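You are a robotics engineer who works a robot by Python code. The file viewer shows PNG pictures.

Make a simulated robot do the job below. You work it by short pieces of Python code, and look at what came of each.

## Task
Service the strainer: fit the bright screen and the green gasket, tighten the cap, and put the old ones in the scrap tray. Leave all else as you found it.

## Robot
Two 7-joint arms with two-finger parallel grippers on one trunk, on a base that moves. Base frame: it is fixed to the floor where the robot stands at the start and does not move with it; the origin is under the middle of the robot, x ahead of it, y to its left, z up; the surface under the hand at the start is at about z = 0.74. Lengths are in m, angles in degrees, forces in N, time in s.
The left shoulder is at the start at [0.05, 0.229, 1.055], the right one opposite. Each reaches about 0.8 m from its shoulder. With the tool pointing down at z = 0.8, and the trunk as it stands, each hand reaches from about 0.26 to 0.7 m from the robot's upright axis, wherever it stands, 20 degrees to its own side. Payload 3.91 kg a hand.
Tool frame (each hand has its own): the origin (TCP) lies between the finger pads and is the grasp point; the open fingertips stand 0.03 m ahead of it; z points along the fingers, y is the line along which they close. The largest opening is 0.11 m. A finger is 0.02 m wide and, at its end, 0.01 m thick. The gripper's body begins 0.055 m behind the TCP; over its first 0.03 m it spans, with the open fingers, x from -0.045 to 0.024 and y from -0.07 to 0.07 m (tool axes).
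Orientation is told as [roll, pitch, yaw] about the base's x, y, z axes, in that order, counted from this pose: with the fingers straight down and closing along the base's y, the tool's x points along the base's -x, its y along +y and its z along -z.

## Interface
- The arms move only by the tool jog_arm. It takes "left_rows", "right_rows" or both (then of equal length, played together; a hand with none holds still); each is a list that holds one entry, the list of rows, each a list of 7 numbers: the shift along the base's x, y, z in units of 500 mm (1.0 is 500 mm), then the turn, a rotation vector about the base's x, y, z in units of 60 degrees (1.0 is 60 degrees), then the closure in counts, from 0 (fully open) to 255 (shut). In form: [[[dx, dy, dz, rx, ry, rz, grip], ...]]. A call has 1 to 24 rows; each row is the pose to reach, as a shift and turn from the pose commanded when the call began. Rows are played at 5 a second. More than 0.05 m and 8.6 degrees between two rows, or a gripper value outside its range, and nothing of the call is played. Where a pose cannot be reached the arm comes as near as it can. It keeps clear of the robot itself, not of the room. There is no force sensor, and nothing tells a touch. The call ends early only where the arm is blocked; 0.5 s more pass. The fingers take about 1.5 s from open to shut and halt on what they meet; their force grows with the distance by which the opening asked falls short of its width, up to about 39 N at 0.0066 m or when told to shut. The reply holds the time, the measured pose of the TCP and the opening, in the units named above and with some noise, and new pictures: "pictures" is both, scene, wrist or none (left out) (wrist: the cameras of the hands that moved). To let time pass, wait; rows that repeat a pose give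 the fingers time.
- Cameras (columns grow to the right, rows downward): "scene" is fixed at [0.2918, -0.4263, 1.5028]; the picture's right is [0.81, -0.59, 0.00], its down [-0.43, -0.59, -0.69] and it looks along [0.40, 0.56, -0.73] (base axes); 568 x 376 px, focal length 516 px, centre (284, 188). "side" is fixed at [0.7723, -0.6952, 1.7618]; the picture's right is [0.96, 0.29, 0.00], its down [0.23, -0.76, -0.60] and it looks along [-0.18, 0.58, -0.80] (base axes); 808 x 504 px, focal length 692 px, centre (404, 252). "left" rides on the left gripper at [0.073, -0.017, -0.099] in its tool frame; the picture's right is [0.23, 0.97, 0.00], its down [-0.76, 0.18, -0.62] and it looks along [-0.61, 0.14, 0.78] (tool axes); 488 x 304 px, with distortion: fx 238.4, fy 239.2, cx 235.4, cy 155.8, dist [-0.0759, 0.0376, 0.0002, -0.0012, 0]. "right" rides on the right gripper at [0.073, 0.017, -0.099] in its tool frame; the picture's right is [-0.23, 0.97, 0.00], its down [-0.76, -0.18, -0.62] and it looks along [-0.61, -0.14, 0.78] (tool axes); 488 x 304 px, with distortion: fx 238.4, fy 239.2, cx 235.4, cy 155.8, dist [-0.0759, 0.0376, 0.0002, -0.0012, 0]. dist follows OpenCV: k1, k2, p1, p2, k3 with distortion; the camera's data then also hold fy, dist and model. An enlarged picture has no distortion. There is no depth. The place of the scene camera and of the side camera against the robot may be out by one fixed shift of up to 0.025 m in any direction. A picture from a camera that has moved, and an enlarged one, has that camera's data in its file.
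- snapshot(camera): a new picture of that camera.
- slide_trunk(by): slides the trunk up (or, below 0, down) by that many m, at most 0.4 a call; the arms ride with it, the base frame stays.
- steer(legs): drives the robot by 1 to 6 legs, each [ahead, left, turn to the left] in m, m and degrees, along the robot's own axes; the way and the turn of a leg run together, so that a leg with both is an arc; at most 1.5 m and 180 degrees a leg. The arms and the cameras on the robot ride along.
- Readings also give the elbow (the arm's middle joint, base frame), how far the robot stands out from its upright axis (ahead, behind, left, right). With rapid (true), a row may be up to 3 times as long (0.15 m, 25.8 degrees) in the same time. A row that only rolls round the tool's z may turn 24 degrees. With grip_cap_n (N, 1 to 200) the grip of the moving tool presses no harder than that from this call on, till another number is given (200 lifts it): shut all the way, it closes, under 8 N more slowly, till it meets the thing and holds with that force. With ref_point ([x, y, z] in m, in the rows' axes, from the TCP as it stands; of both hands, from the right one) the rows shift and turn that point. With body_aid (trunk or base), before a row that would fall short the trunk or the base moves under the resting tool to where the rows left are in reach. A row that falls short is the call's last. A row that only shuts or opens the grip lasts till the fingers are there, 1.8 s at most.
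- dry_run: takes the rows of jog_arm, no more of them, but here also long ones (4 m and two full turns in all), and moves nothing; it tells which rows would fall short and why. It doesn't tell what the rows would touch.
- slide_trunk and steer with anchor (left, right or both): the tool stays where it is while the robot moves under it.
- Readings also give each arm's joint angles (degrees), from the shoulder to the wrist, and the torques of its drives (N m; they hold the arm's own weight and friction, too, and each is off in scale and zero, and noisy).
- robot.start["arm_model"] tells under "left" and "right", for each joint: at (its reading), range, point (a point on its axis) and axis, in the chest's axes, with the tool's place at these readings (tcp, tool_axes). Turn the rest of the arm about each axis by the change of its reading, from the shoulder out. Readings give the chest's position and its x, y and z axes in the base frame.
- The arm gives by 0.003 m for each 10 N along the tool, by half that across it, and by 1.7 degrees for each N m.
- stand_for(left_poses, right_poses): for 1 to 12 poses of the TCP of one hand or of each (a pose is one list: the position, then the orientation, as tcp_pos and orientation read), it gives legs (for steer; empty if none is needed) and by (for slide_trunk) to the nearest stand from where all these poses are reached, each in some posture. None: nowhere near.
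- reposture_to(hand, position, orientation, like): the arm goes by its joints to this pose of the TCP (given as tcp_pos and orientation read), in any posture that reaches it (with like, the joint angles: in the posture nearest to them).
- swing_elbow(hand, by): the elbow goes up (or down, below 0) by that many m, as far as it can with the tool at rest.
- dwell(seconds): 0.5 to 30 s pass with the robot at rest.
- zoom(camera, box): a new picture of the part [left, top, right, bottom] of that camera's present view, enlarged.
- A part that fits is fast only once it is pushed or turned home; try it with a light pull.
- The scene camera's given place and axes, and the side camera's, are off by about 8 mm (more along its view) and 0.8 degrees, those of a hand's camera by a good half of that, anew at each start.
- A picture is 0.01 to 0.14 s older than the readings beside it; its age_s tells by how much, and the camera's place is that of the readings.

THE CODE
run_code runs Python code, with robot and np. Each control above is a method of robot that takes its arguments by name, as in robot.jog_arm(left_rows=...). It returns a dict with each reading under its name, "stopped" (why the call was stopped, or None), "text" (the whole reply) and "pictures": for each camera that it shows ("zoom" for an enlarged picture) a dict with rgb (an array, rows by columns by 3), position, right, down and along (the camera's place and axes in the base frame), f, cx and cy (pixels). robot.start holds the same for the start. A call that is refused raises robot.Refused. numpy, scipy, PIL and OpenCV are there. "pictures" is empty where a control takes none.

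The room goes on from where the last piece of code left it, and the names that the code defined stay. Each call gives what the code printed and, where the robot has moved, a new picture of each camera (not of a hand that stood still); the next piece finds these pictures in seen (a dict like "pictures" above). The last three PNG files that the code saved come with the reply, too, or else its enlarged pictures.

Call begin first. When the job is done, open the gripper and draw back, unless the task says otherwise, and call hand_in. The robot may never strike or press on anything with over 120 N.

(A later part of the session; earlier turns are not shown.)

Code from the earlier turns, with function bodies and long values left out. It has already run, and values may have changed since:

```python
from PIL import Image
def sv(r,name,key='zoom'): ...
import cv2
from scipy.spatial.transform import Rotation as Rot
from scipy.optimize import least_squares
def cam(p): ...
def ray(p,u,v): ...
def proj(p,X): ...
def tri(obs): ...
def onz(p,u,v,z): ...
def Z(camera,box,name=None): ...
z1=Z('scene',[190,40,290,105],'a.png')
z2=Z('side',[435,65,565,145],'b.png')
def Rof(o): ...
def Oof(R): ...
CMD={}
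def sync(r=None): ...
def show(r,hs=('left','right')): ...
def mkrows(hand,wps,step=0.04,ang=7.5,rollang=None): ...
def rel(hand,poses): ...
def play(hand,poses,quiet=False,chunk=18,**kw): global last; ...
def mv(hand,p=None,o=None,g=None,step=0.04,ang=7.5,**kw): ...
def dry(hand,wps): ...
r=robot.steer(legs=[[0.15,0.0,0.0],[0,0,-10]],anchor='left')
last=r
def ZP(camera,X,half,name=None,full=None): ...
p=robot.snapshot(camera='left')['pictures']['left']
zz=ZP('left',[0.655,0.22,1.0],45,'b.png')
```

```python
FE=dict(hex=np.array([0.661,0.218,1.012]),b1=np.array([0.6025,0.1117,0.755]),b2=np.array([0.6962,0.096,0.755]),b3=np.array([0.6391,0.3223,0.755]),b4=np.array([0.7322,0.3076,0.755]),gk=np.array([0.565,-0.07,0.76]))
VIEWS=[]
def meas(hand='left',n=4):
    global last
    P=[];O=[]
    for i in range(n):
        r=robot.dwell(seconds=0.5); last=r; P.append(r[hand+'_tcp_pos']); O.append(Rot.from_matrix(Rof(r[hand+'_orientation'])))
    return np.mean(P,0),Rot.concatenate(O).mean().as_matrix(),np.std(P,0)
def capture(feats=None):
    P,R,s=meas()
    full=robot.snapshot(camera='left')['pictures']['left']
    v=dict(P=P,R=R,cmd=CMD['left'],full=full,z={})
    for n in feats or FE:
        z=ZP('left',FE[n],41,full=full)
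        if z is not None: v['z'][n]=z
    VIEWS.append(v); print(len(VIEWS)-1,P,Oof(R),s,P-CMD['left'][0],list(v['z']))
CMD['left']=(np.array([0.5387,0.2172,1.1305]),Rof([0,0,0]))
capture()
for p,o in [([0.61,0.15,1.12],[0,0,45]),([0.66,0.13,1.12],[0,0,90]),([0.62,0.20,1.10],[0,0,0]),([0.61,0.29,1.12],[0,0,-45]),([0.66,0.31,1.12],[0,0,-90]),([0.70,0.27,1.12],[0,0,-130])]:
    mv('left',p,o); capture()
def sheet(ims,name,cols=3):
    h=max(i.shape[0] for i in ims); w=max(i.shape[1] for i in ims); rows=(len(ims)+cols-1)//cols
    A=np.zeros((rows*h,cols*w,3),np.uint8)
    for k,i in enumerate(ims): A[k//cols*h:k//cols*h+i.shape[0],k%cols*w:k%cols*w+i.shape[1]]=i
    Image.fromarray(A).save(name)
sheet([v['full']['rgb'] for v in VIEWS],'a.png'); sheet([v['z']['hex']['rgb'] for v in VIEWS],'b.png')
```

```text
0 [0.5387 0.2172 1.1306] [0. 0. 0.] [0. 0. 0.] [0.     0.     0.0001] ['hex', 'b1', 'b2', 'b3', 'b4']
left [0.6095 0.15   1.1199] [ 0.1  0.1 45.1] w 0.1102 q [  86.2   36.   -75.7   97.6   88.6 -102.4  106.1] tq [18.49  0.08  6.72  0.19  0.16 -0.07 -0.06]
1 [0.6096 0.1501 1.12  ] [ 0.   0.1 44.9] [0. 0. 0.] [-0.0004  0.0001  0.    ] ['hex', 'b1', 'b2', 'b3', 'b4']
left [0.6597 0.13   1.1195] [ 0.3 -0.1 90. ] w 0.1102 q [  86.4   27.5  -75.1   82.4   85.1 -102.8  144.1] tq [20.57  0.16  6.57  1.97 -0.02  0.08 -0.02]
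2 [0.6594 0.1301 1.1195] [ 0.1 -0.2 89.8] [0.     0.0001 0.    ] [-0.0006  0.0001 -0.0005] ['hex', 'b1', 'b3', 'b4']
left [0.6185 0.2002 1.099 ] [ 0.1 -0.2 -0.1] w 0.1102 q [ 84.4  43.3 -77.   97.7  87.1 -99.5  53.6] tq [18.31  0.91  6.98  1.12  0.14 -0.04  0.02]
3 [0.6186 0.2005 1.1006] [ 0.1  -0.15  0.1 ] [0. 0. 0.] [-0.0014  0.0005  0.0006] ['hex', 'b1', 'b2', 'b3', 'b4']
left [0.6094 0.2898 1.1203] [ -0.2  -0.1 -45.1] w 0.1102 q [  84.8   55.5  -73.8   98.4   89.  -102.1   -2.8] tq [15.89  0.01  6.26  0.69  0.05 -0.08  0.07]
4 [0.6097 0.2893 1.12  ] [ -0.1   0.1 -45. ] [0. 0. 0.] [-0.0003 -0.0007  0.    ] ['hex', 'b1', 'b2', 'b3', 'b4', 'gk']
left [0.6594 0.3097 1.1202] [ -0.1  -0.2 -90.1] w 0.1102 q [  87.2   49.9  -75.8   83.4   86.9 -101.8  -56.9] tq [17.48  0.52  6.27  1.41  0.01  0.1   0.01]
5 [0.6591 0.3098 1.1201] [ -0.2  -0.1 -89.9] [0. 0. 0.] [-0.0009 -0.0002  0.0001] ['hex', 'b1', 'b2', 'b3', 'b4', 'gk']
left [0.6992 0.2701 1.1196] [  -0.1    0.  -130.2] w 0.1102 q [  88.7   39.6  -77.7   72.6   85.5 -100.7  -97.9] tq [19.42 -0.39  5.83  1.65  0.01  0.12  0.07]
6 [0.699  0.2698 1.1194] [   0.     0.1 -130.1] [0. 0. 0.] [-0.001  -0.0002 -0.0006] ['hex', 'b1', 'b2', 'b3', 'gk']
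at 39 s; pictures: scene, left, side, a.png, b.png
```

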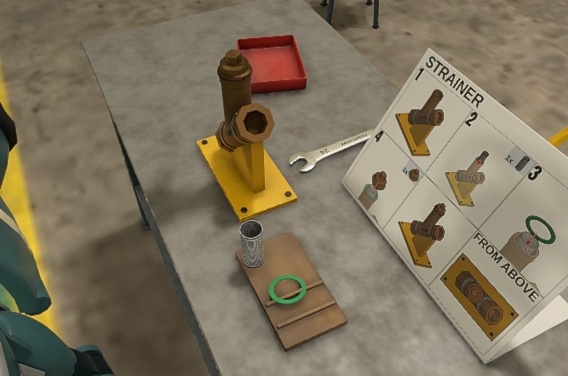

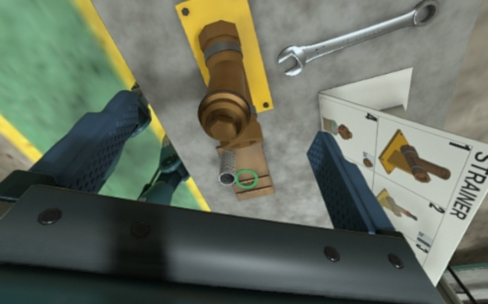

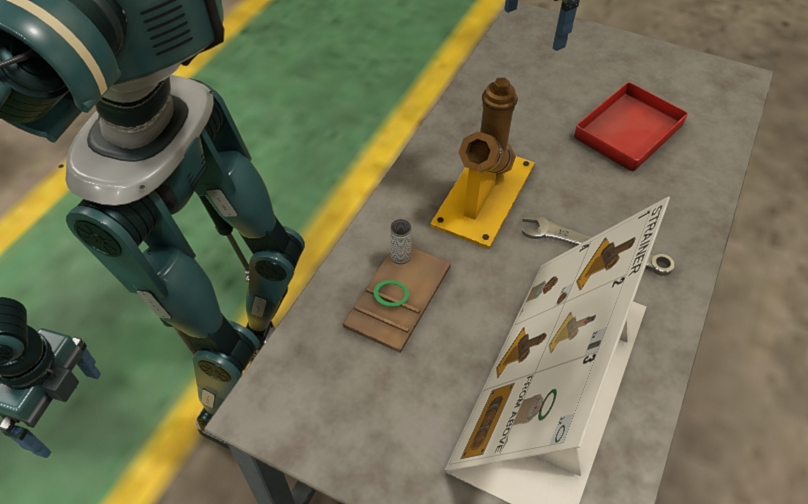

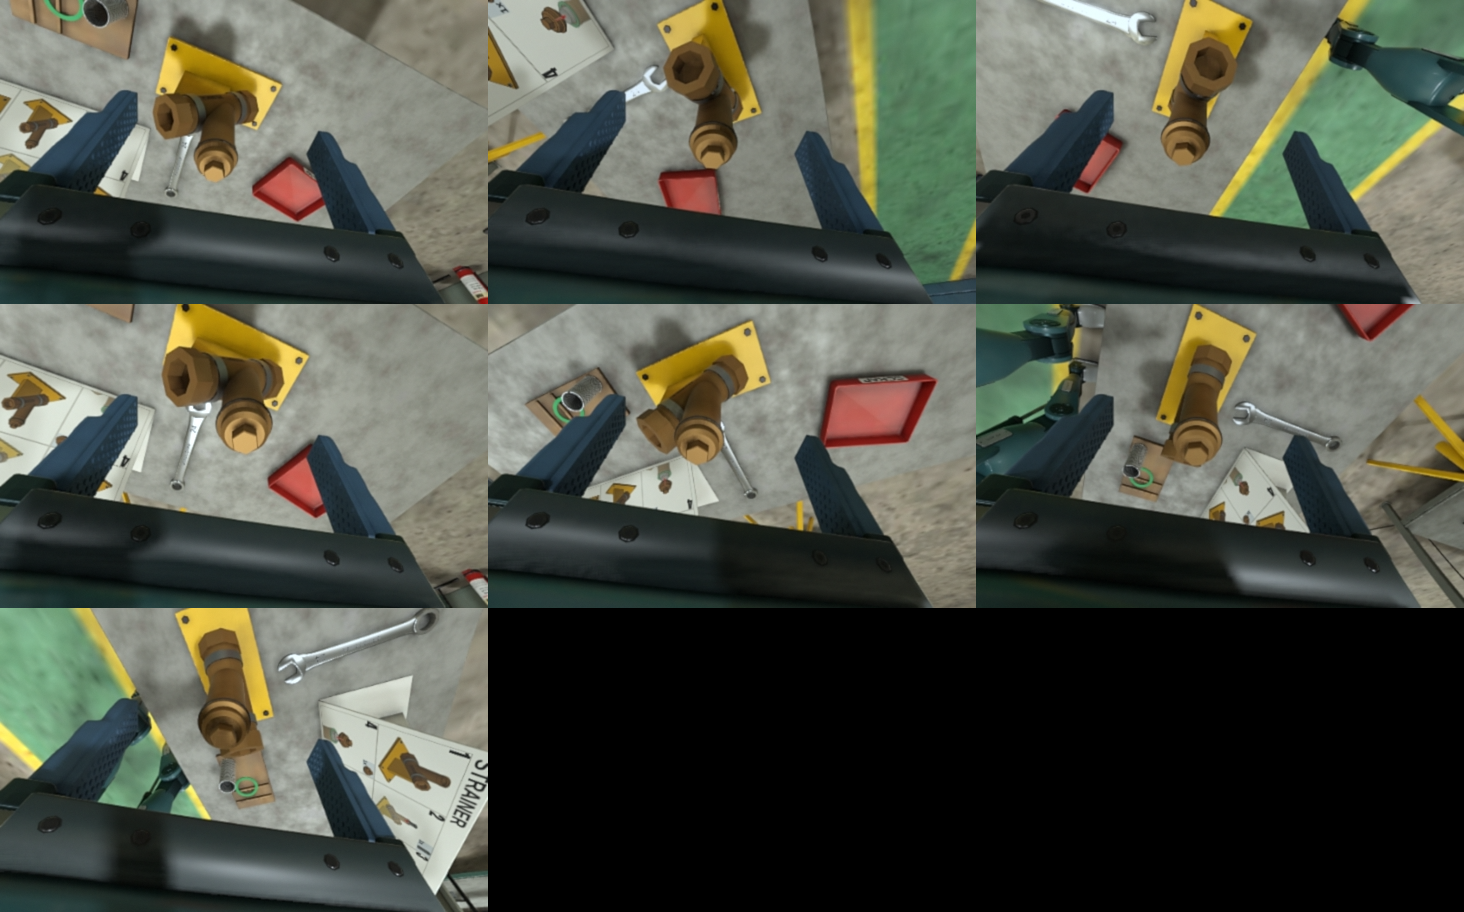

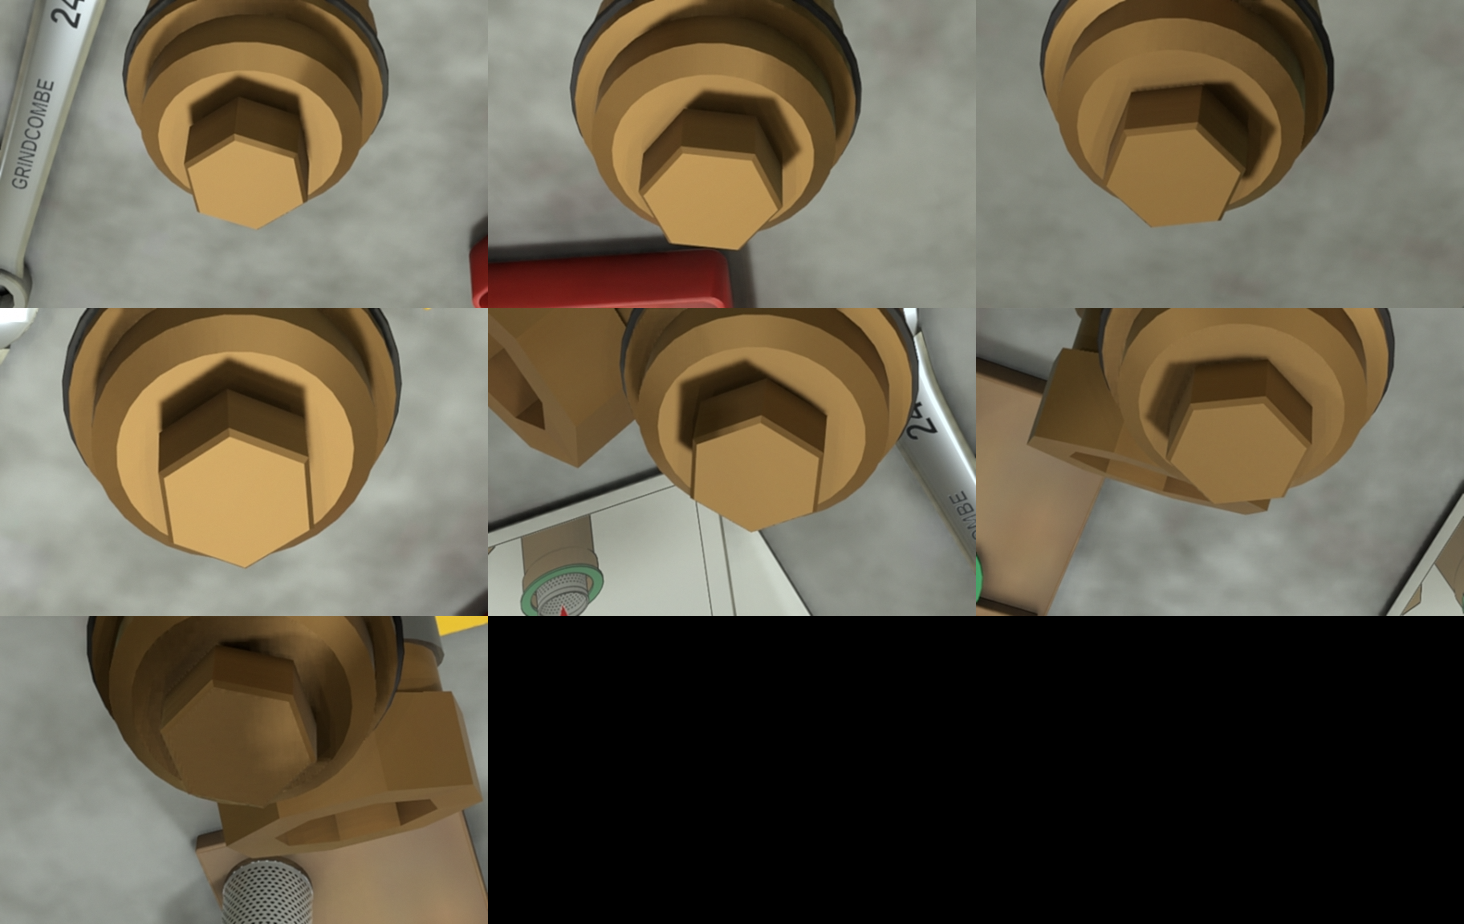

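```python
def boltdet(z,X):
    im=z['rgb'].astype(float); u,v=proj(z,X)[0]
    yel=((im[...,0]>130)&(im[...,1]>100)&(im[...,2]<0.55*im[...,1])&(im[...,1]>0.68*im[...,0])).astype(np.uint8)
    n,lab,st,ce=cv2.connectedComponentsWithStats(1-yel,connectivity=4)
    d=np.linalg.norm(X-z['position']); rp=0.0065*z['f']/d; best=None
    for i in range(1,n):
        a=st[i,4]
        if 0.4*np.pi*rp*rp<a<2.2*np.pi*rp*rp and st[i,2]<3.2*rp and st[i,3]<3.2*rp and st[i,0]>0 and st[i,1]>0:
            e=np.hypot(*(ce[i]-[u,v]))
            if e<6*rp and(best is None or e<best[0]): best=(e,ce[i])
    return None if best is None else best[1]
ims=[];BO=[]
for k,v in enumerate(VIEWS):
    for n in('b1','b2','b3','b4'):
        if n in v['z']:
            z=v['z'][n]; c=boltdet(z,FE[n])
            if c is not None:
                BO.append((k,n,z,c)); im=z['rgb'].copy(); cv2.drawMarker(im,(int(round(c[0])),int(round(c[1]))),(255,0,0),0,9,1)
                im=cv2.getRectSubPix(im,(100,100),tuple(map(float,c))); cv2.putText(im,f'{k}{n}',(2,12),0,0.4,(255,0,0)); ims.append(im)
FX=[]
for cn in('scene','side'):
    for n in('b1','b2','b3','b4'):
        X=FE[n]+[-0.005,0.003,0.02]
        z=ZP(cn,X,48 if cn=='scene' else 68); c=boltdet(z,X)
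        if c is not None:
            FX.append((cn,n,z,c)); im=z['rgb'].copy(); cv2.drawMarker(im,(int(round(c[0])),int(round(c[1]))),(255,0,0),0,9,1)
            im=cv2.getRectSubPix(im,(100,100),tuple(map(float,c))); cv2.putText(im,f'{cn}{n}',(2,12),0,0.4,(255,0,0)); ims.append(im)
sheet(ims,'a.png',8)
Image.fromarray(z1['rgb']).resize((1136,752),Image.BICUBIC).crop((300,50,700,350)).resize((800,600),Image.BICUBIC).save('b.png')
Image.fromarray(z2['rgb']).crop((315,50,515,200)).resize((800,600),Image.BICUBIC).save('c.png')
```

```text
at 39 s; pictures: a.png, b.png, c.png
```

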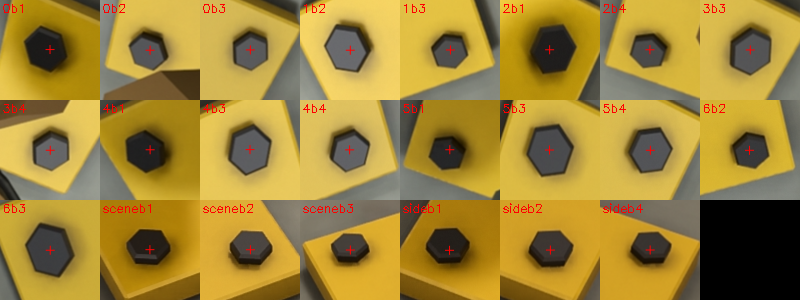

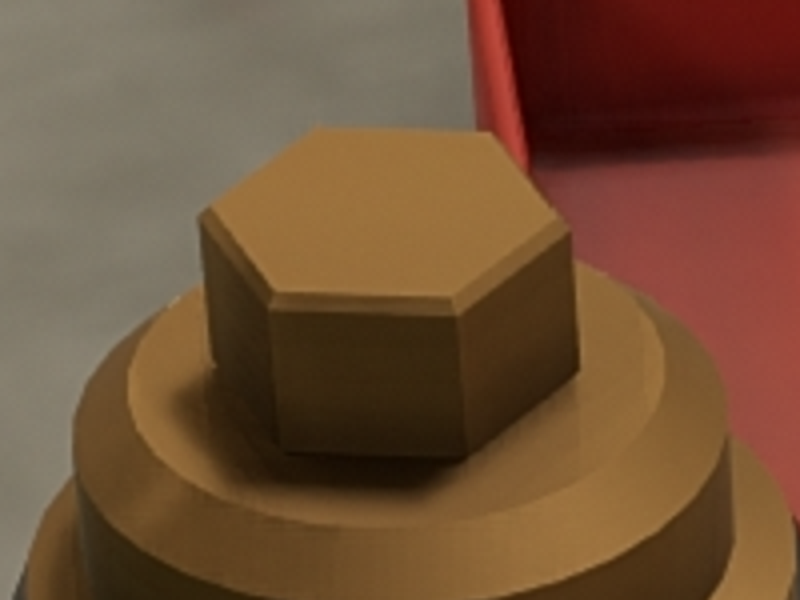

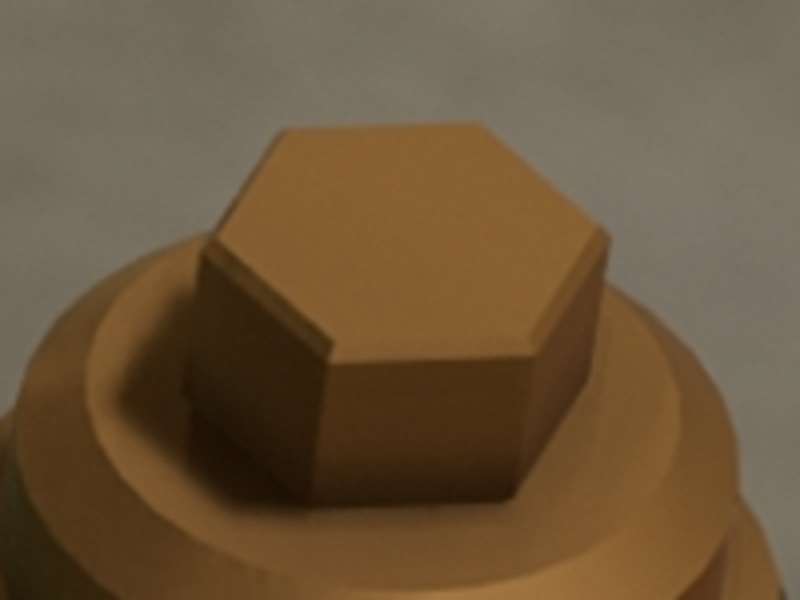

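```python
mv('left',[0.62,0.24,1.13],[0,0,0])
for p,o in [([0.61,0.27,1.11],[-25,0,0]),([0.60,0.13,1.11],[25,0,0]),([0.55,0.20,1.05],[0,-32,0])]:
    mv('left',p,o); capture()
sheet([v['full']['rgb'] for v in VIEWS[7:]]+[v['z']['hex']['rgb'] for v in VIEWS[7:]],'a.png')
```

```text
left [0.6193 0.2407 1.129 ] [0.1 0.  0.1] w 0.1102 q [  87.3   47.8  -74.9   96.6   89.7 -103.3   48.5] tq [17.05 -0.09  6.49  0.46  0.13  0.   -0.05]
left [0.6094 0.2711 1.1119] [-25.   -0.1  -0.1] w 0.1102 q [ 75.6  61.2 -66.   95.5 105.2 -88.   34.1] tq [15.41  1.47  6.78  1.71  0.25  0.18  0.07]
7 [0.6094 0.2708 1.112 ] [-24.8     0.     -0.125] [0. 0. 0.] [-0.0006  0.0008  0.002 ] ['hex', 'b1', 'b2', 'b3', 'b4']
left [0.599  0.1308 1.1087] [25.1 -0.3  0.3] w 0.1102 q [  98.6   21.9  -96.8   93.3   89.  -109.6   69.7] tq [18.82  0.95  6.6  -0.13  0.07 -0.53  0.03]
8 [0.5994 0.131  1.1088] [25.1   -0.025  0.025] [0.     0.0001 0.    ] [-0.0006  0.001  -0.0012] ['hex', 'b1', 'b2', 'b3', 'b4']
left [0.5506 0.2013 1.0487] [ -0.1 -32.1   0. ] w 0.1102 q [  92.8   59.3 -103.9  136.1   50.4  -75.5   83.9] tq [11.6  -0.08  6.1   1.75 -0.34  0.16  0.07]
9 [0.5509 0.2012 1.0488] [ -0.1 -32.1   0. ] [0. 0. 0.] [ 0.0009  0.0012 -0.0012] ['hex', 'b4']
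at 54 s; pictures: scene, left, side, a.png
```

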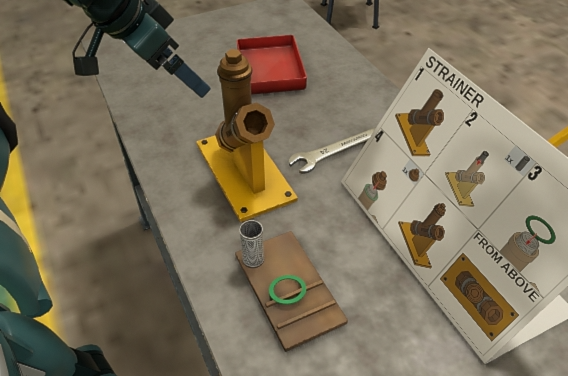

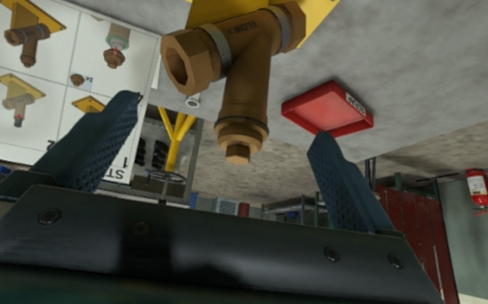

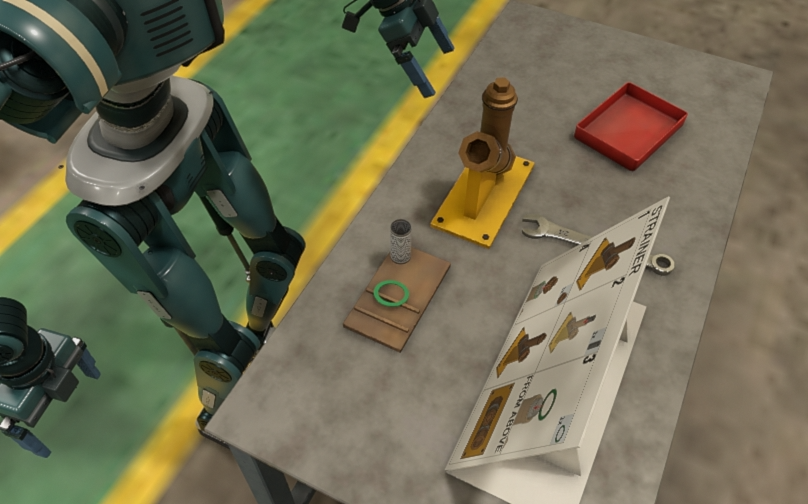

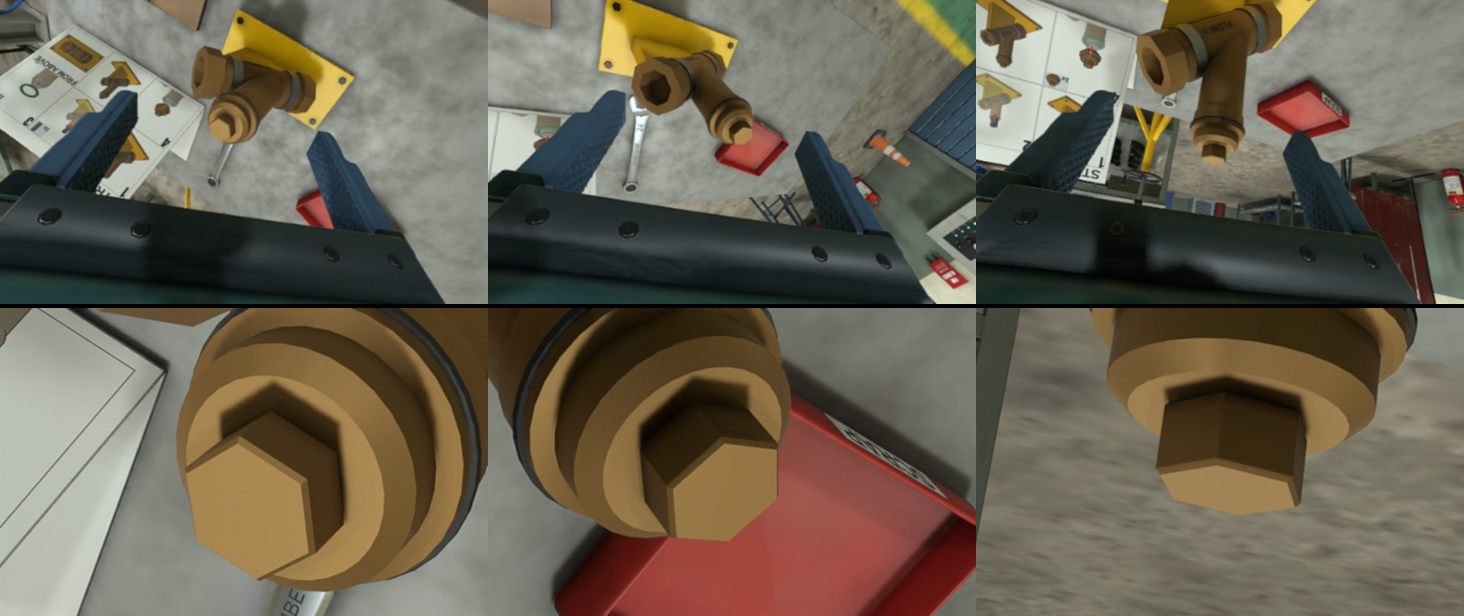

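```python
def boltdet(z,X):
    im=cv2.GaussianBlur(z['rgb'].astype(np.float32),(0,0),0.7); u,v=proj(z,X)[0]
    m=((im[...,0]-im[...,2])<38).astype(np.uint8)
    n,lab,st,ce=cv2.connectedComponentsWithStats(m,connectivity=4)
    d=np.linalg.norm(X-z['position']); rp=0.0065*z['f']/d; best=None
    for i in range(1,n):
        a=st[i,4]
        if 0.4*np.pi*rp*rp<a<2.2*np.pi*rp*rp and st[i,2]<3.2*rp and st[i,3]<3.2*rp and st[i,0]>0 and st[i,1]>0:
            e=np.hypot(*(ce[i]-[u,v]))
            if e<6*rp and(best is None or e<best[0]): best=(e,ce[i])
    return None if best is None else best[1]
BO=[]
for k,v in enumerate(VIEWS):
    for n in('b1','b2','b3','b4'):
        if n in v['z']:
            c=boltdet(v['z'][n],FE[n])
            if c is not None: BO.append((k,n,v['z'][n],c))
FX=[(cn,n,z,boltdet(z,FE[n]+[-0.005,0.003,0.02])) for cn,n,z,c in FX]
FX=[f for f in FX if f[3] is not None]
HX={0:[(236,139),(293,158),(302,203),(256,229),(199,211),(188,167)],
1:np.array([(679,153),(747,156),(777,205),(738,249),(672,243),(643,196)])-[488,0],
2:np.array([(1127,128),(1199,126),(1241,172),(1220,220),(1153,227),(1108,183)])-[976,0],
3:np.array([(230,435),(304,466),(309,529),(245,568),(172,541),(164,475)])-[0,308],
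4:np.array([(761,422),(821,453),(814,509),(751,531),(694,501),(698,445)])-[488,308],
5:np.array([(1194,407),(1265,401),(1307,445),(1283,497),(1215,503),(1172,460)])-[976,308],
6:np.array([(215,684),(286,699),(311,760)])-[0,616],
7:np.array([(239,442),(301,482),(309,550),(258,579),(196,541),(188,471)])-[0,308],
8:np.array([(724,444),(775,449),(777,498),(728,541),(676,537),(674,488)])-[488,308],
9:np.array([(1218,465),(1291,481),(1295,506),(1241,515),(1175,500),(1160,473)])-[976,308]}
HF={'scene':(z1,(np.array([(320,128),(489,131),(560,217),(451,298),(275,292),(211,207)])+.5)/4-.5+[150,25]),
    'side':(z2,(np.array([(290,129),(477,123),(598,226),(528,339),(335,344),(219,235)])+.5)/4-.5+[315,50])}
def axes(p): return np.stack([p['right'],p['down'],p['along']],1)
def withpose(p,pos,A):
    q=dict(p); q['position']=pos; q['right'],q['down'],q['along']=A[:,0],A[:,1],A[:,2]; return q
# nominal camera in tool frame
TN=np.mean([v['R'].T@(v['full']['position']-v['P']) for v in VIEWS],0)
AN=Rot.from_matrix([v['R'].T@axes(v['full']) for v in VIEWS]).mean().as_matrix()
print(TN,AN.T,np.std([v['R'].T@(v['full']['position']-v['P']) for v in VIEWS],0))
def hexpts(h): 
    a=h[3]+np.arange(6)*np.pi/3; return np.stack([h[0]+h[4]*np.cos(a),h[1]+h[4]*np.sin(a),h[2]+0*a],1)
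def corr(p,pts,h):
    pts=np.array(pts,float); q=proj(p,hexpts(h)); 
    if len(pts)==6: q=q-q.mean(0)+pts.mean(0)
    return [int(np.argmin(np.linalg.norm(q-x,axis=1))) for x in pts]
# initial hex
pp=np.array([onz(VIEWS[3]['z']['hex'],u,v,1.012) for u,v in HX[3]]); c=pp.mean(0); a=np.angle(np.sum(np.exp(6j*np.arctan2(pp[:,1]-c[1],pp[:,0]-c[0]))))/6
h0=np.array([*c,a,0.013]); print(h0,np.degrees(a))
NV=len(VIEWS)
def unpack(x):
    return x[:6],x[6:11],dict(zip(('b1','b2','b3','b4'),x[11:23].reshape(4,3))),{'scene':x[23:29],'side':x[29:35]},x[35:].reshape(NV,6)
def handcam(p,P,R,m,dv=np.zeros(6)):
    R=Rot.from_rotvec(dv[3:]).as_matrix()@R; P=P+dv[:3]
    return withpose(p,P+R@(TN+m[:3]),R@Rot.from_rotvec(m[3:]).as_matrix()@AN)
def fixcam(p,d): return withpose(p,p['position']+d[:3],Rot.from_rotvec(d[3:]).as_matrix()@axes(p))
def res(x,parts=False):
    m,h,B,F,DV=unpack(x); o=[];o2=[];o3=[]
    for k,pts in HX.items():
        v=VIEWS[k]; p=handcam(v['z']['hex'],v['P'],v['R'],m,DV[k]); o+=list((proj(p,hexpts(h)[CI[k]])-pts).ravel()/1.2)
    for k,n,z,c in BO:
        v=VIEWS[k]; p=handcam(z,v['P'],v['R'],m,DV[k]); o2+=list((proj(p,B[n])[0]-c)/1.0)
    for cn,(z,pts) in HF.items(): o3+=list((proj(fixcam(z,F[cn]),hexpts(h)[CI[cn]])-pts).ravel()/1.0)
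    for cn,n,z,c in FX: o3+=list((proj(fixcam(z,F[cn]),B[n])[0]-c)/1.0)
    pr=list(m/np.array([.005]*3+[.008]*3))+list(F['scene']/np.array([.02]*3+[.014]*3))+list(F['side']/np.array([.02]*3+[.014]*3))+list((DV/np.array([.0005]*3+[.0015]*3)).ravel())
    if parts: return o,o2,o3
    return np.array(o+o2+o3+pr)
CI={k:corr(VIEWS[k]['z']['hex'],HX[k],h0) for k in HX}; CI.update({cn:corr(z,pts,h0) for cn,(z,pts) in HF.items()}); print(CI)
x0=np.concatenate([np.zeros(6),h0,*[FE[n] for n in('b1','b2','b3','b4')],np.zeros(12),np.zeros(NV*6)])
s=least_squares(res,x0,loss='soft_l1',f_scale=2,x_scale=1e-3); M,HEX,BOLT,FC,DV=unpack(s.x)
sd_=np.sqrt(np.diag(np.linalg.inv(s.jac.T@s.jac)))
print('mount',M,sd_[:6]);print('hex',HEX,np.degrees(HEX[3]),sd_[6:11]);print(BOLT);print(FC,sd_[23:35]);print(DV)
for o in res(s.x,True): print(np.round(np.std(o),2),np.round(np.abs(o).max(),1),len(o))
```

```text
[ 0.0737 -0.0179 -0.0992] [[ 0.2283  0.9736  0.0002]
 [-0.7615  0.1787 -0.623 ]
 [-0.6066  0.1421  0.7822]] [0.0007 0.001  0.0011]
[0.6687 0.2189 1.012  0.3353 0.013 ] 19.21308778316374
{0: [3, 2, 1, 0, 5, 4], 1: [4, 3, 2, 1, 0, 5], 2: [5, 4, 3, 2, 1, 0], 3: [3, 2, 1, 0, 5, 4], 4: [2, 1, 0, 5, 4, 3], 5: [2, 1, 0, 5, 4, 3], 6: [1, 1, 5], 7: [3, 2, 1, 0, 5, 4], 8: [3, 2, 1, 0, 5, 4], 9: [3, 2, 1, 0, 5, 4], 'scene': [1, 0, 5, 4, 3, 2], 'side': [2, 1, 0, 5, 4, 3]}
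mount [ 0.0012  0.0031  0.0027 -0.0027  0.0023 -0.0034] [0.0011 0.0005 0.0019 0.0007 0.0014 0.0027]
hex [0.6661 0.2247 1.0103 0.3577 0.0128] 20.494162806018114 [0.0002 0.0003 0.0009 0.0039 0.0001]
{'b1': array([0.6015, 0.1191, 0.7556]), 'b2': array([0.6918, 0.1038, 0.7555]), 'b3': array([0.6366, 0.3268, 0.7557]), 'b4': array([0.7268, 0.3116, 0.7557])}
{'scene': array([ 0.0038, -0.0078, -0.0236,  0.0001,  0.0018,  0.0008]), 'side': array([ 0.004 , -0.0068, -0.02  ,  0.0106, -0.0018, -0.0005])} [0.0037 0.0052 0.0043 0.0028 0.002  0.0034 0.004  0.0071 0.0062 0.0032
 0.0014 0.0037]
[[-0.0001  0.0003  0.      0.0011  0.0004  0.0002]
 [-0.0003 -0.0003 -0.0002  0.0006  0.001  -0.001 ]
 [ 0.0003  0.0005  0.0003 -0.0001  0.0008  0.0002]
 [-0.0002 -0.0002 -0.0006 -0.0008 -0.0001 -0.0001]
 [ 0.0001 -0.0001 -0.0001 -0.0002 -0.0008 -0.0005]
 [ 0.0005 -0.0002  0.0008  0.0016 -0.0009  0.0005]
 [-0.0002  0.0003  0.0001  0.0004  0.001  -0.0003]
 [-0.0001  0.0001 -0.001  -0.0011 -0.      0.0008]
 [ 0.0001  0.0001  0.0006 -0.0009 -0.0011  0.0004]
 [ 0.0001 -0.0006 -0.     -0.      0.0001 -0.0007]]
5.68 58.5 114
0.29 0.9 52
0.34 1.1 36
at 54 s; pictures: none, as the robot has not moved
```

```python
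CI[6]=[1,0,5]
s=least_squares(res,s.x,loss='soft_l1',f_scale=2,x_scale=1e-3); M,HEX,BOLT,FC,DV=unpack(s.x)
sd_=np.sqrt(np.diag(np.linalg.inv(s.jac.T@s.jac)))
print('mount',M,sd_[:6]);print('hex',HEX,np.degrees(HEX[3]),sd_[6:11]);print(BOLT);print(FC)
for o in res(s.x,True): print(np.round(np.std(o),2),np.round(np.abs(o).max(),1),len(o))
for k,v in enumerate(VIEWS):
    print(k,'dv',DV[k][:3]*1e3,np.degrees(DV[k][3:]),'cmd-read',(v['cmd'][0]-v['P'])*1e3,np.degrees(Rot.from_matrix(v['cmd'][1]@v['R'].T).as_rotvec()),'pic',(v['full']['position']-v['P']-v['R']@TN)*1e3)
def HC(p,P=None,R=None):
    if P is None: P=np.array(last['left_tcp_pos']); R=Rof(last['left_orientation'])
    return handcam(p,P,R,M)
def FCam(cn,p): return fixcam(p,FC[cn])
def circ(c,r,z=None,n=90):
    a=np.linspace(0,2*np.pi,n+1); return np.stack([c[0]+r*np.cos(a),c[1]+r*np.sin(a),(c[2] if z is None else z)+0*a],1)
def overlay(p,curves,scale=2,name=None):
    im=cv2.resize(p['rgb'],None,fx=scale,fy=scale,interpolation=cv2.INTER_CUBIC)
    cols=[(255,0,0),(0,255,0),(0,128,255),(255,255,0),(255,0,255),(0,255,255)]
    for i,c in enumerate(curves):
        q=(proj(p,c)+.5)*scale-.5
        for u,v in q:
            if abs(u)<5000 and abs(v)<5000: cv2.circle(im,(int(round(u)),int(round(v))),1,cols[i%6],-1)
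    if name: Image.fromarray(im).save(name)
    return im
zc=HC(ZP('left',[0.666,0.222,0.985],50))
C=HEX[:2]
overlay(zc,[circ(C,0.0138,HEX[2]-0.001),circ(C,0.019,HEX[2]-0.014),circ(C,0.023,HEX[2]-0.018),circ(C,0.0275,HEX[2]-0.035)],2,'a.png');
```

```text
mount [ 0.0013  0.0033  0.0026 -0.0022  0.0023 -0.0033] [0.0011 0.0005 0.0019 0.0007 0.0014 0.0027]
hex [0.666  0.2248 1.0103 0.358  0.0128] 20.51088602623585 [0.0002 0.0003 0.0009 0.0039 0.0001]
{'b1': array([0.6015, 0.1191, 0.7554]), 'b2': array([0.6918, 0.1038, 0.7554]), 'b3': array([0.6365, 0.3269, 0.7555]), 'b4': array([0.7268, 0.3117, 0.7556])}
{'scene': array([ 0.0033, -0.0079, -0.0231, -0.0002,  0.0016,  0.0007]), 'side': array([ 0.0043, -0.0072, -0.0192,  0.0104, -0.0018, -0.0003])}
1.16 5.3 114
0.31 0.9 52
0.34 1.1 36
0 dv [-0.1624  0.347   0.0185] [0.0623 0.0226 0.0148] cmd-read [ 0.    -0.025 -0.05 ] [0. 0. 0.] pic [ 0.3278 -0.8092  0.0756]
1 dv [-0.2732 -0.2249 -0.1237] [ 0.0361  0.0614 -0.0553] cmd-read [ 0.375 -0.1    0.   ] [ 0.0706 -0.0708  0.1   ] pic [-0.5696 -1.3894  0.8971]
2 dv [0.4393 0.5827 0.3657] [-0.0128  0.0562  0.0133] cmd-read [ 0.6   -0.15   0.475] [-0.2002 -0.0997  0.1998] pic [-0.7302 -1.0139  0.09  ]
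3 dv [-0.2403 -0.1856 -0.5636] [-0.0481 -0.0101 -0.0062] cmd-read [ 1.4   -0.525 -0.625] [-0.1001  0.1499 -0.1001] pic [ 0.0554 -1.707  -0.7746]
4 dv [-0.0234 -0.063  -0.2069] [-0.0091 -0.0554 -0.0319] cmd-read [0.325 0.675 0.   ] [ 0.     -0.1414 -0.0001] pic [ 0.7819 -0.19   -1.534 ]
5 dv [ 0.2988 -0.1557  0.6348] [ 0.0868 -0.0645  0.0272] cmd-read [ 0.9    0.225 -0.125] [ 0.1002 -0.1999 -0.0998] pic [ 1.5984 -0.9451  0.3675]
6 dv [-0.0947  0.1137  0.1615] [ 0.0539  0.0783 -0.0177] cmd-read [1.025 0.225 0.575] [-0.0765  0.0643  0.1   ] pic [ 0.8509 -1.2785  0.4721]
7 dv [-0.0844  0.0943 -1.0139] [-0.0618 -0.0026  0.0451] cmd-read [ 0.6   -0.8   -2.025] [-0.2     0.0002  0.125 ] pic [ 0.3724 -0.7961 -1.9681]
8 dv [0.0524 0.109  0.58  ] [-0.056  -0.0691  0.0237] cmd-read [ 0.65 -1.05  1.25] [-0.1    0.025 -0.025] pic [-0.3118 -1.6241  1.3728]
9 dv [ 0.1145 -0.6065 -0.0073] [-0.0024  0.0034 -0.0363] cmd-read [-0.875 -1.175  1.2  ] [0.0848 0.1    0.0531] pic [-0.4009 -0.3323  0.4397]
at 54 s; pictures: a.png
```

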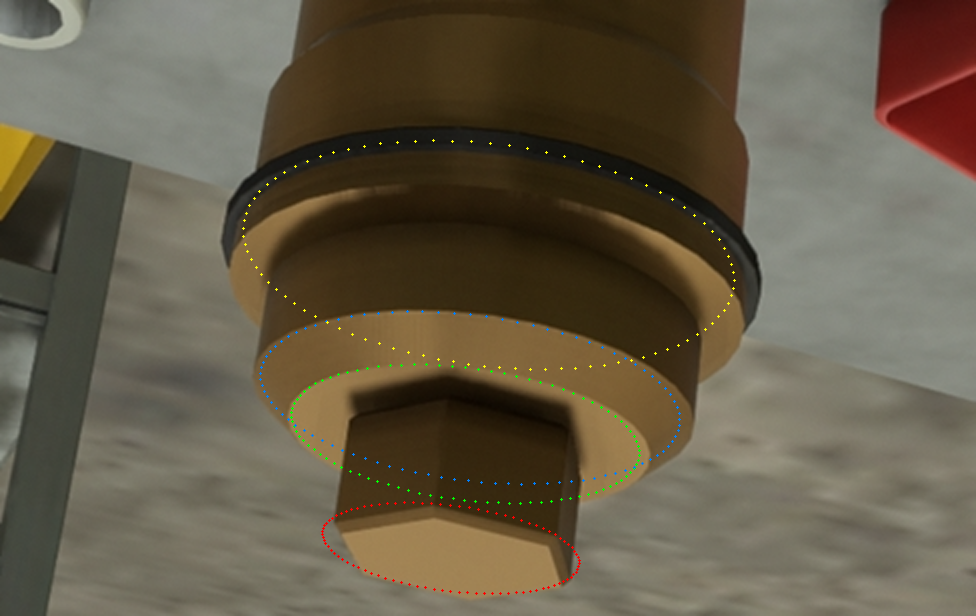

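```python
def gw(w): return float(np.clip(255*(1-w/0.11),0,255))
mv('left',[0.60,0.21,1.09],[0,0,0]); mv('left',[0.666,0.2248,1.07],[0,0,-39.5],quiet=True); r=mv('left',g=gw(0.04)); r=robot.dwell(seconds=0.5); last=r; print(r['text'])
def fingers(P,R,w,tip=0.03,L=0.05):
    cs=[]
    for s in(1,-1):
        pts=[]
        for t in np.linspace(-0.01,0.01,11): pts+= [[t,s*w/2,tip],[t,s*(w/2+0.01),tip]]
        for t in np.linspace(tip-L,tip,20): pts+=[[0.01,s*w/2,t],[-0.01,s*w/2,t]]
        cs.append(np.array(pts)@R.T+P)
    return cs
def cur(): return np.array(last['left_tcp_pos']),Rof(last['left_orientation']),last['left_width']
def look3(X,curves=(),hs=48,hh=60,scale=2,names=('a.png','b.png','c.png')):
    X=np.array(X,float); out={}
    for cn,half,nm in (('scene',hs,names[0]),('side',hs*68/48,names[1]),('left',hh,names[2])):
        full=robot.snapshot(camera=cn)['pictures'][cn]; full=HC(full) if cn=='left' else FCam(cn,full)
        z=ZP(cn,X,half,full=full)
        if z is None: print(cn,'not in view'); continue
        z=HC(z) if cn=='left' else FCam(cn,z); out[cn]=z
        overlay(z,curves,scale if cn!='side' else scale*0.7,nm)
    return out
P,R,w=cur()
L=look3([0.666,0.2248,1.03],fingers(P,R,w),hh=90)
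```

```text
left [0.5981 0.2109 1.0906] [ 0.2  0.  -0.2] w 0.1102 q [ 98.3  47.3 -96.4 102.7  95.5 -88.8  54.8] tq [16.85 -0.12  6.97  0.07 -0.02  0.03 -0.07]
left [0.6654 0.2249 1.0697] [ -0.2   0.1 -39.5] w 0.0405 q [ 93.8  41.  -95.6  84.8  93.3 -87.3   4. ] tq [19.5  -0.27  6.75  0.13  0.12  0.    0.03]
time: 58.3
left_tcp_pos: [0.6654, 0.2249, 1.0697]
left_orientation: [-0.2, 0.1, -39.5]
left_width: 0.0405
left_joint angles: [93.8, 41.0, -95.6, 84.8, 93.3, -87.3, 4.0]
left_joint torques: [19.12, -0.43, 6.45, -0.04, 0.03, -0.02, 0.01]
left_elbow: [0.4337, 0.4198, 1.2713]
right_tcp_pos: [0.2174, -0.4498, 0.879]
right_orientation: [0.0, -0.1, 0.0]
right_width: 0.1099
right_joint angles: [42.5, 115.4, -114.0, 130.3, -133.7, 28.5, -143.3]
right_joint torques: [-1.69, 11.6, 1.06, 1.69, 0.05, 0.01, 0.01]
right_elbow: [0.105, -0.5147, 1.3374]
trunk travel left (down, up): [-0.476, 0.027]
robot x, y, heading: [0.1373, -0.0, 0.0]
stands out: [0.581, 0.295, 0.483, 0.578]
chest position: [0.1387, 0.0004, 1.2585]
chest axes: [[1.0, 0.0, 0.0], [0.0, 1.0, 0.0], [0.0, 0.0, 1.0]]
at 58 s; pictures: scene, left, side, a.png, b.png, c.png
```

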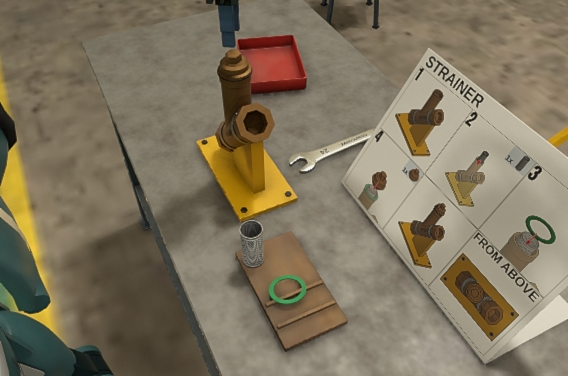

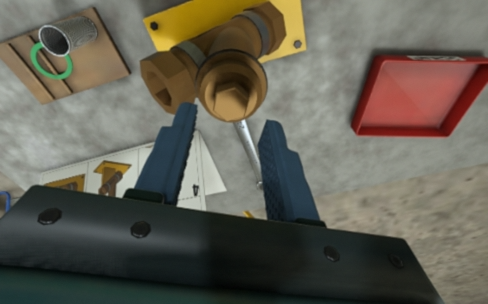

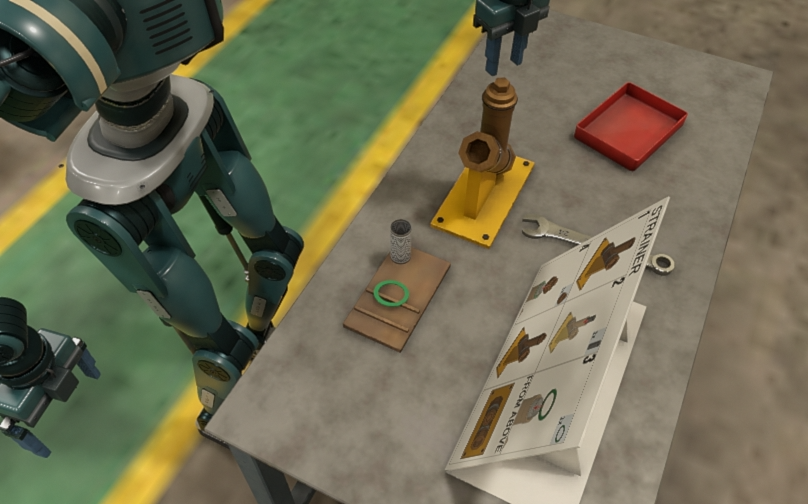

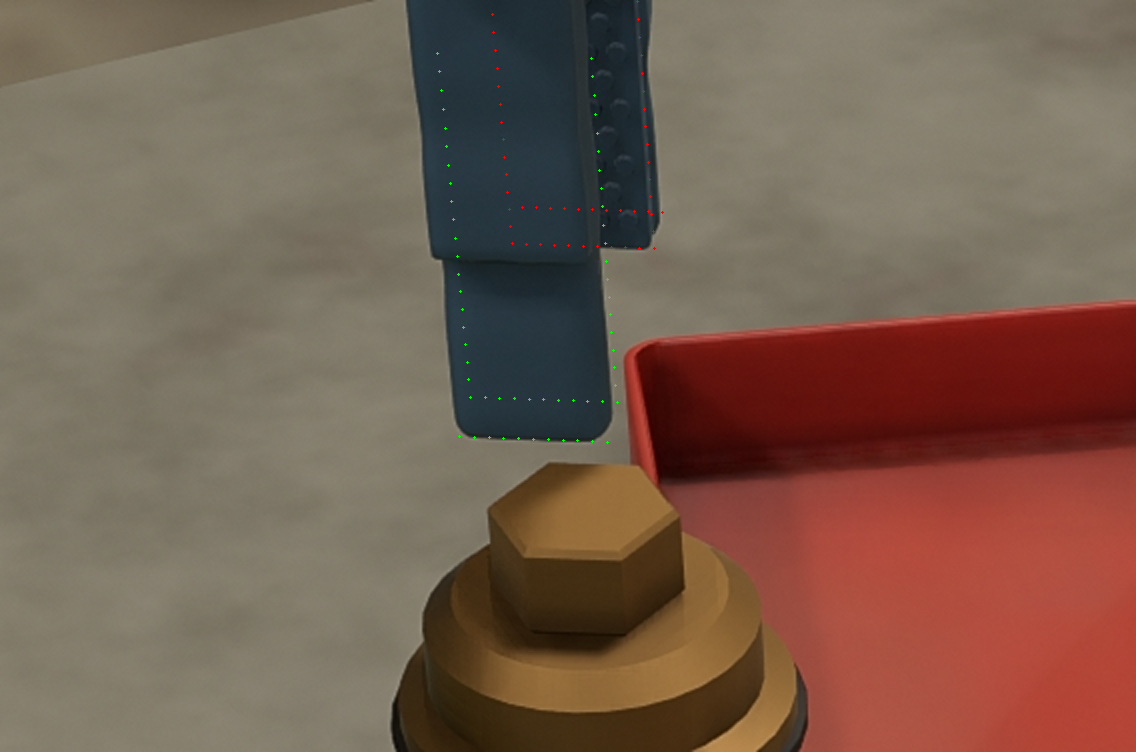

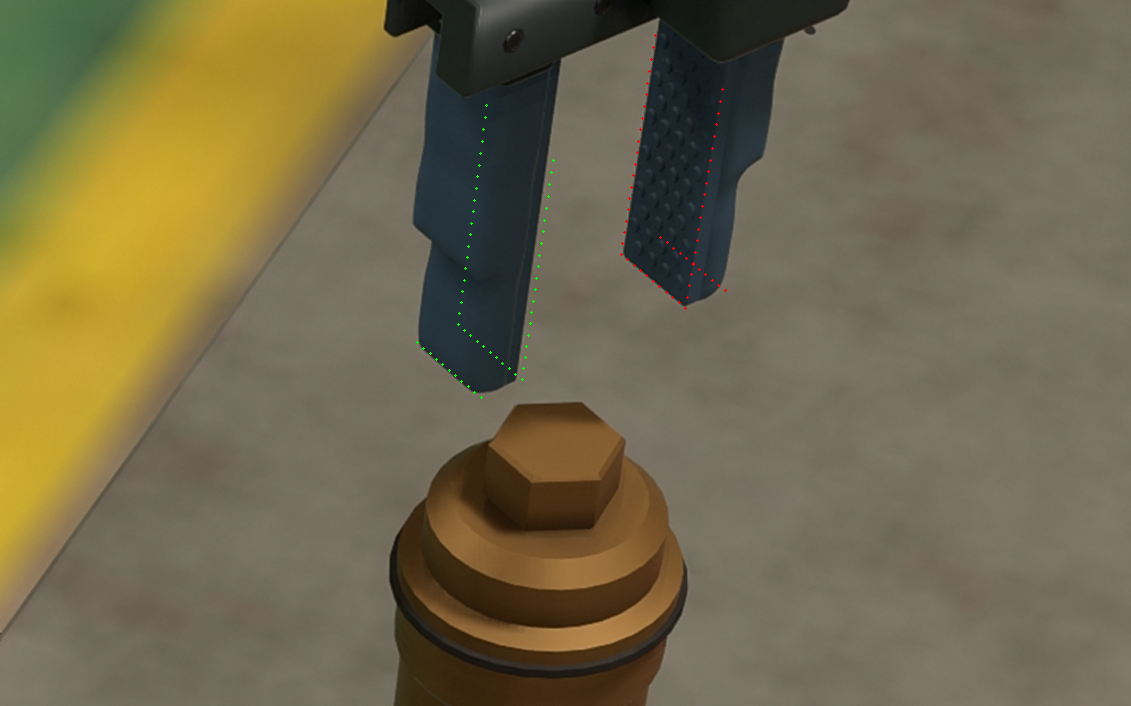

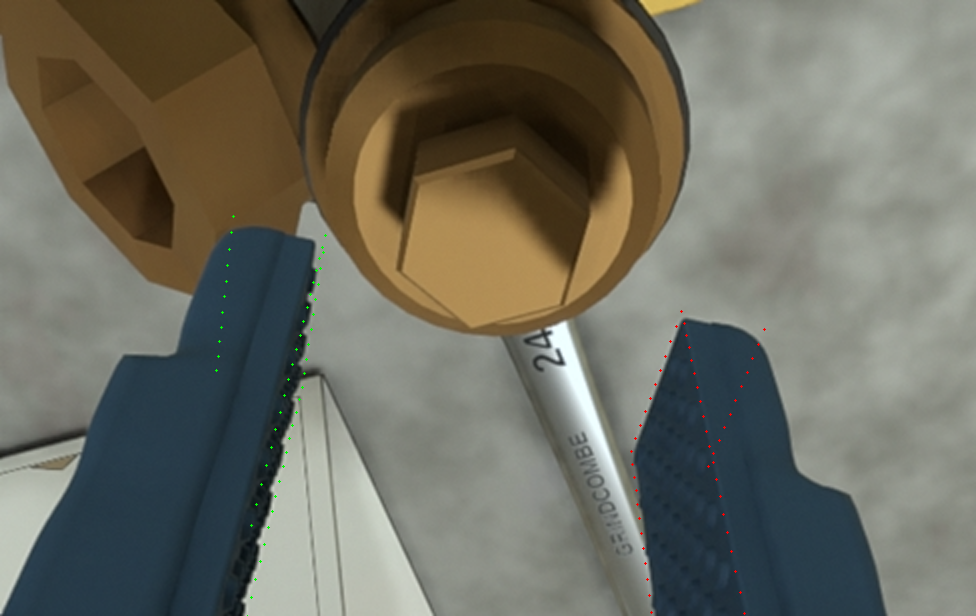

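```python
CX,CY=0.6662,0.2248
mv('left',[CX+0.0005,CY,1.06],[0,0,-159.5]); r=mv('left',[CX+0.0005,CY,1.0282],step=0.015)
r=mv('left',g=255); r=robot.dwell(seconds=0.5); last=r; show(r,['left'])
L0=look3([CX,CY,1.0],[hexpts(HEX)],hh=70)
```

```text
left [0.6647 0.2266 1.0597] [  -0.1    0.  -159.5] w 0.0405 q [  91.9   41.2  -94.6   84.9   91.7  -86.9 -115.9] tq [18.58  0.14  6.89  0.76  0.03 -0.05 -0.02]
left [0.6658 0.226  1.0275] [  -0.1   -0.1 -159.3] w 0.0405 q [  88.5   40.8  -95.3   84.2   89.5  -83.7 -115.9] tq [19.11 -0.1   6.36  1.03 -0.03  0.01  0.02]
left [0.6663 0.2245 1.0266] [   0.     0.  -159.4] w 0.0234 q [  88.5   40.7  -95.3   84.2   89.5  -83.6 -115.9] tq [19.04  0.98  5.78 -0.18 -0.09 -0.68 -0.02]
left [0.6663 0.2245 1.0266] [   0.     0.  -159.4] w 0.0234 q [  88.5   40.7  -95.3   84.2   89.5  -83.6 -115.9] tq [18.79  0.77  5.92 -0.34 -0.08 -0.67  0.05]
at 64 s; pictures: scene, left, side, a.png, b.png, c.png
```

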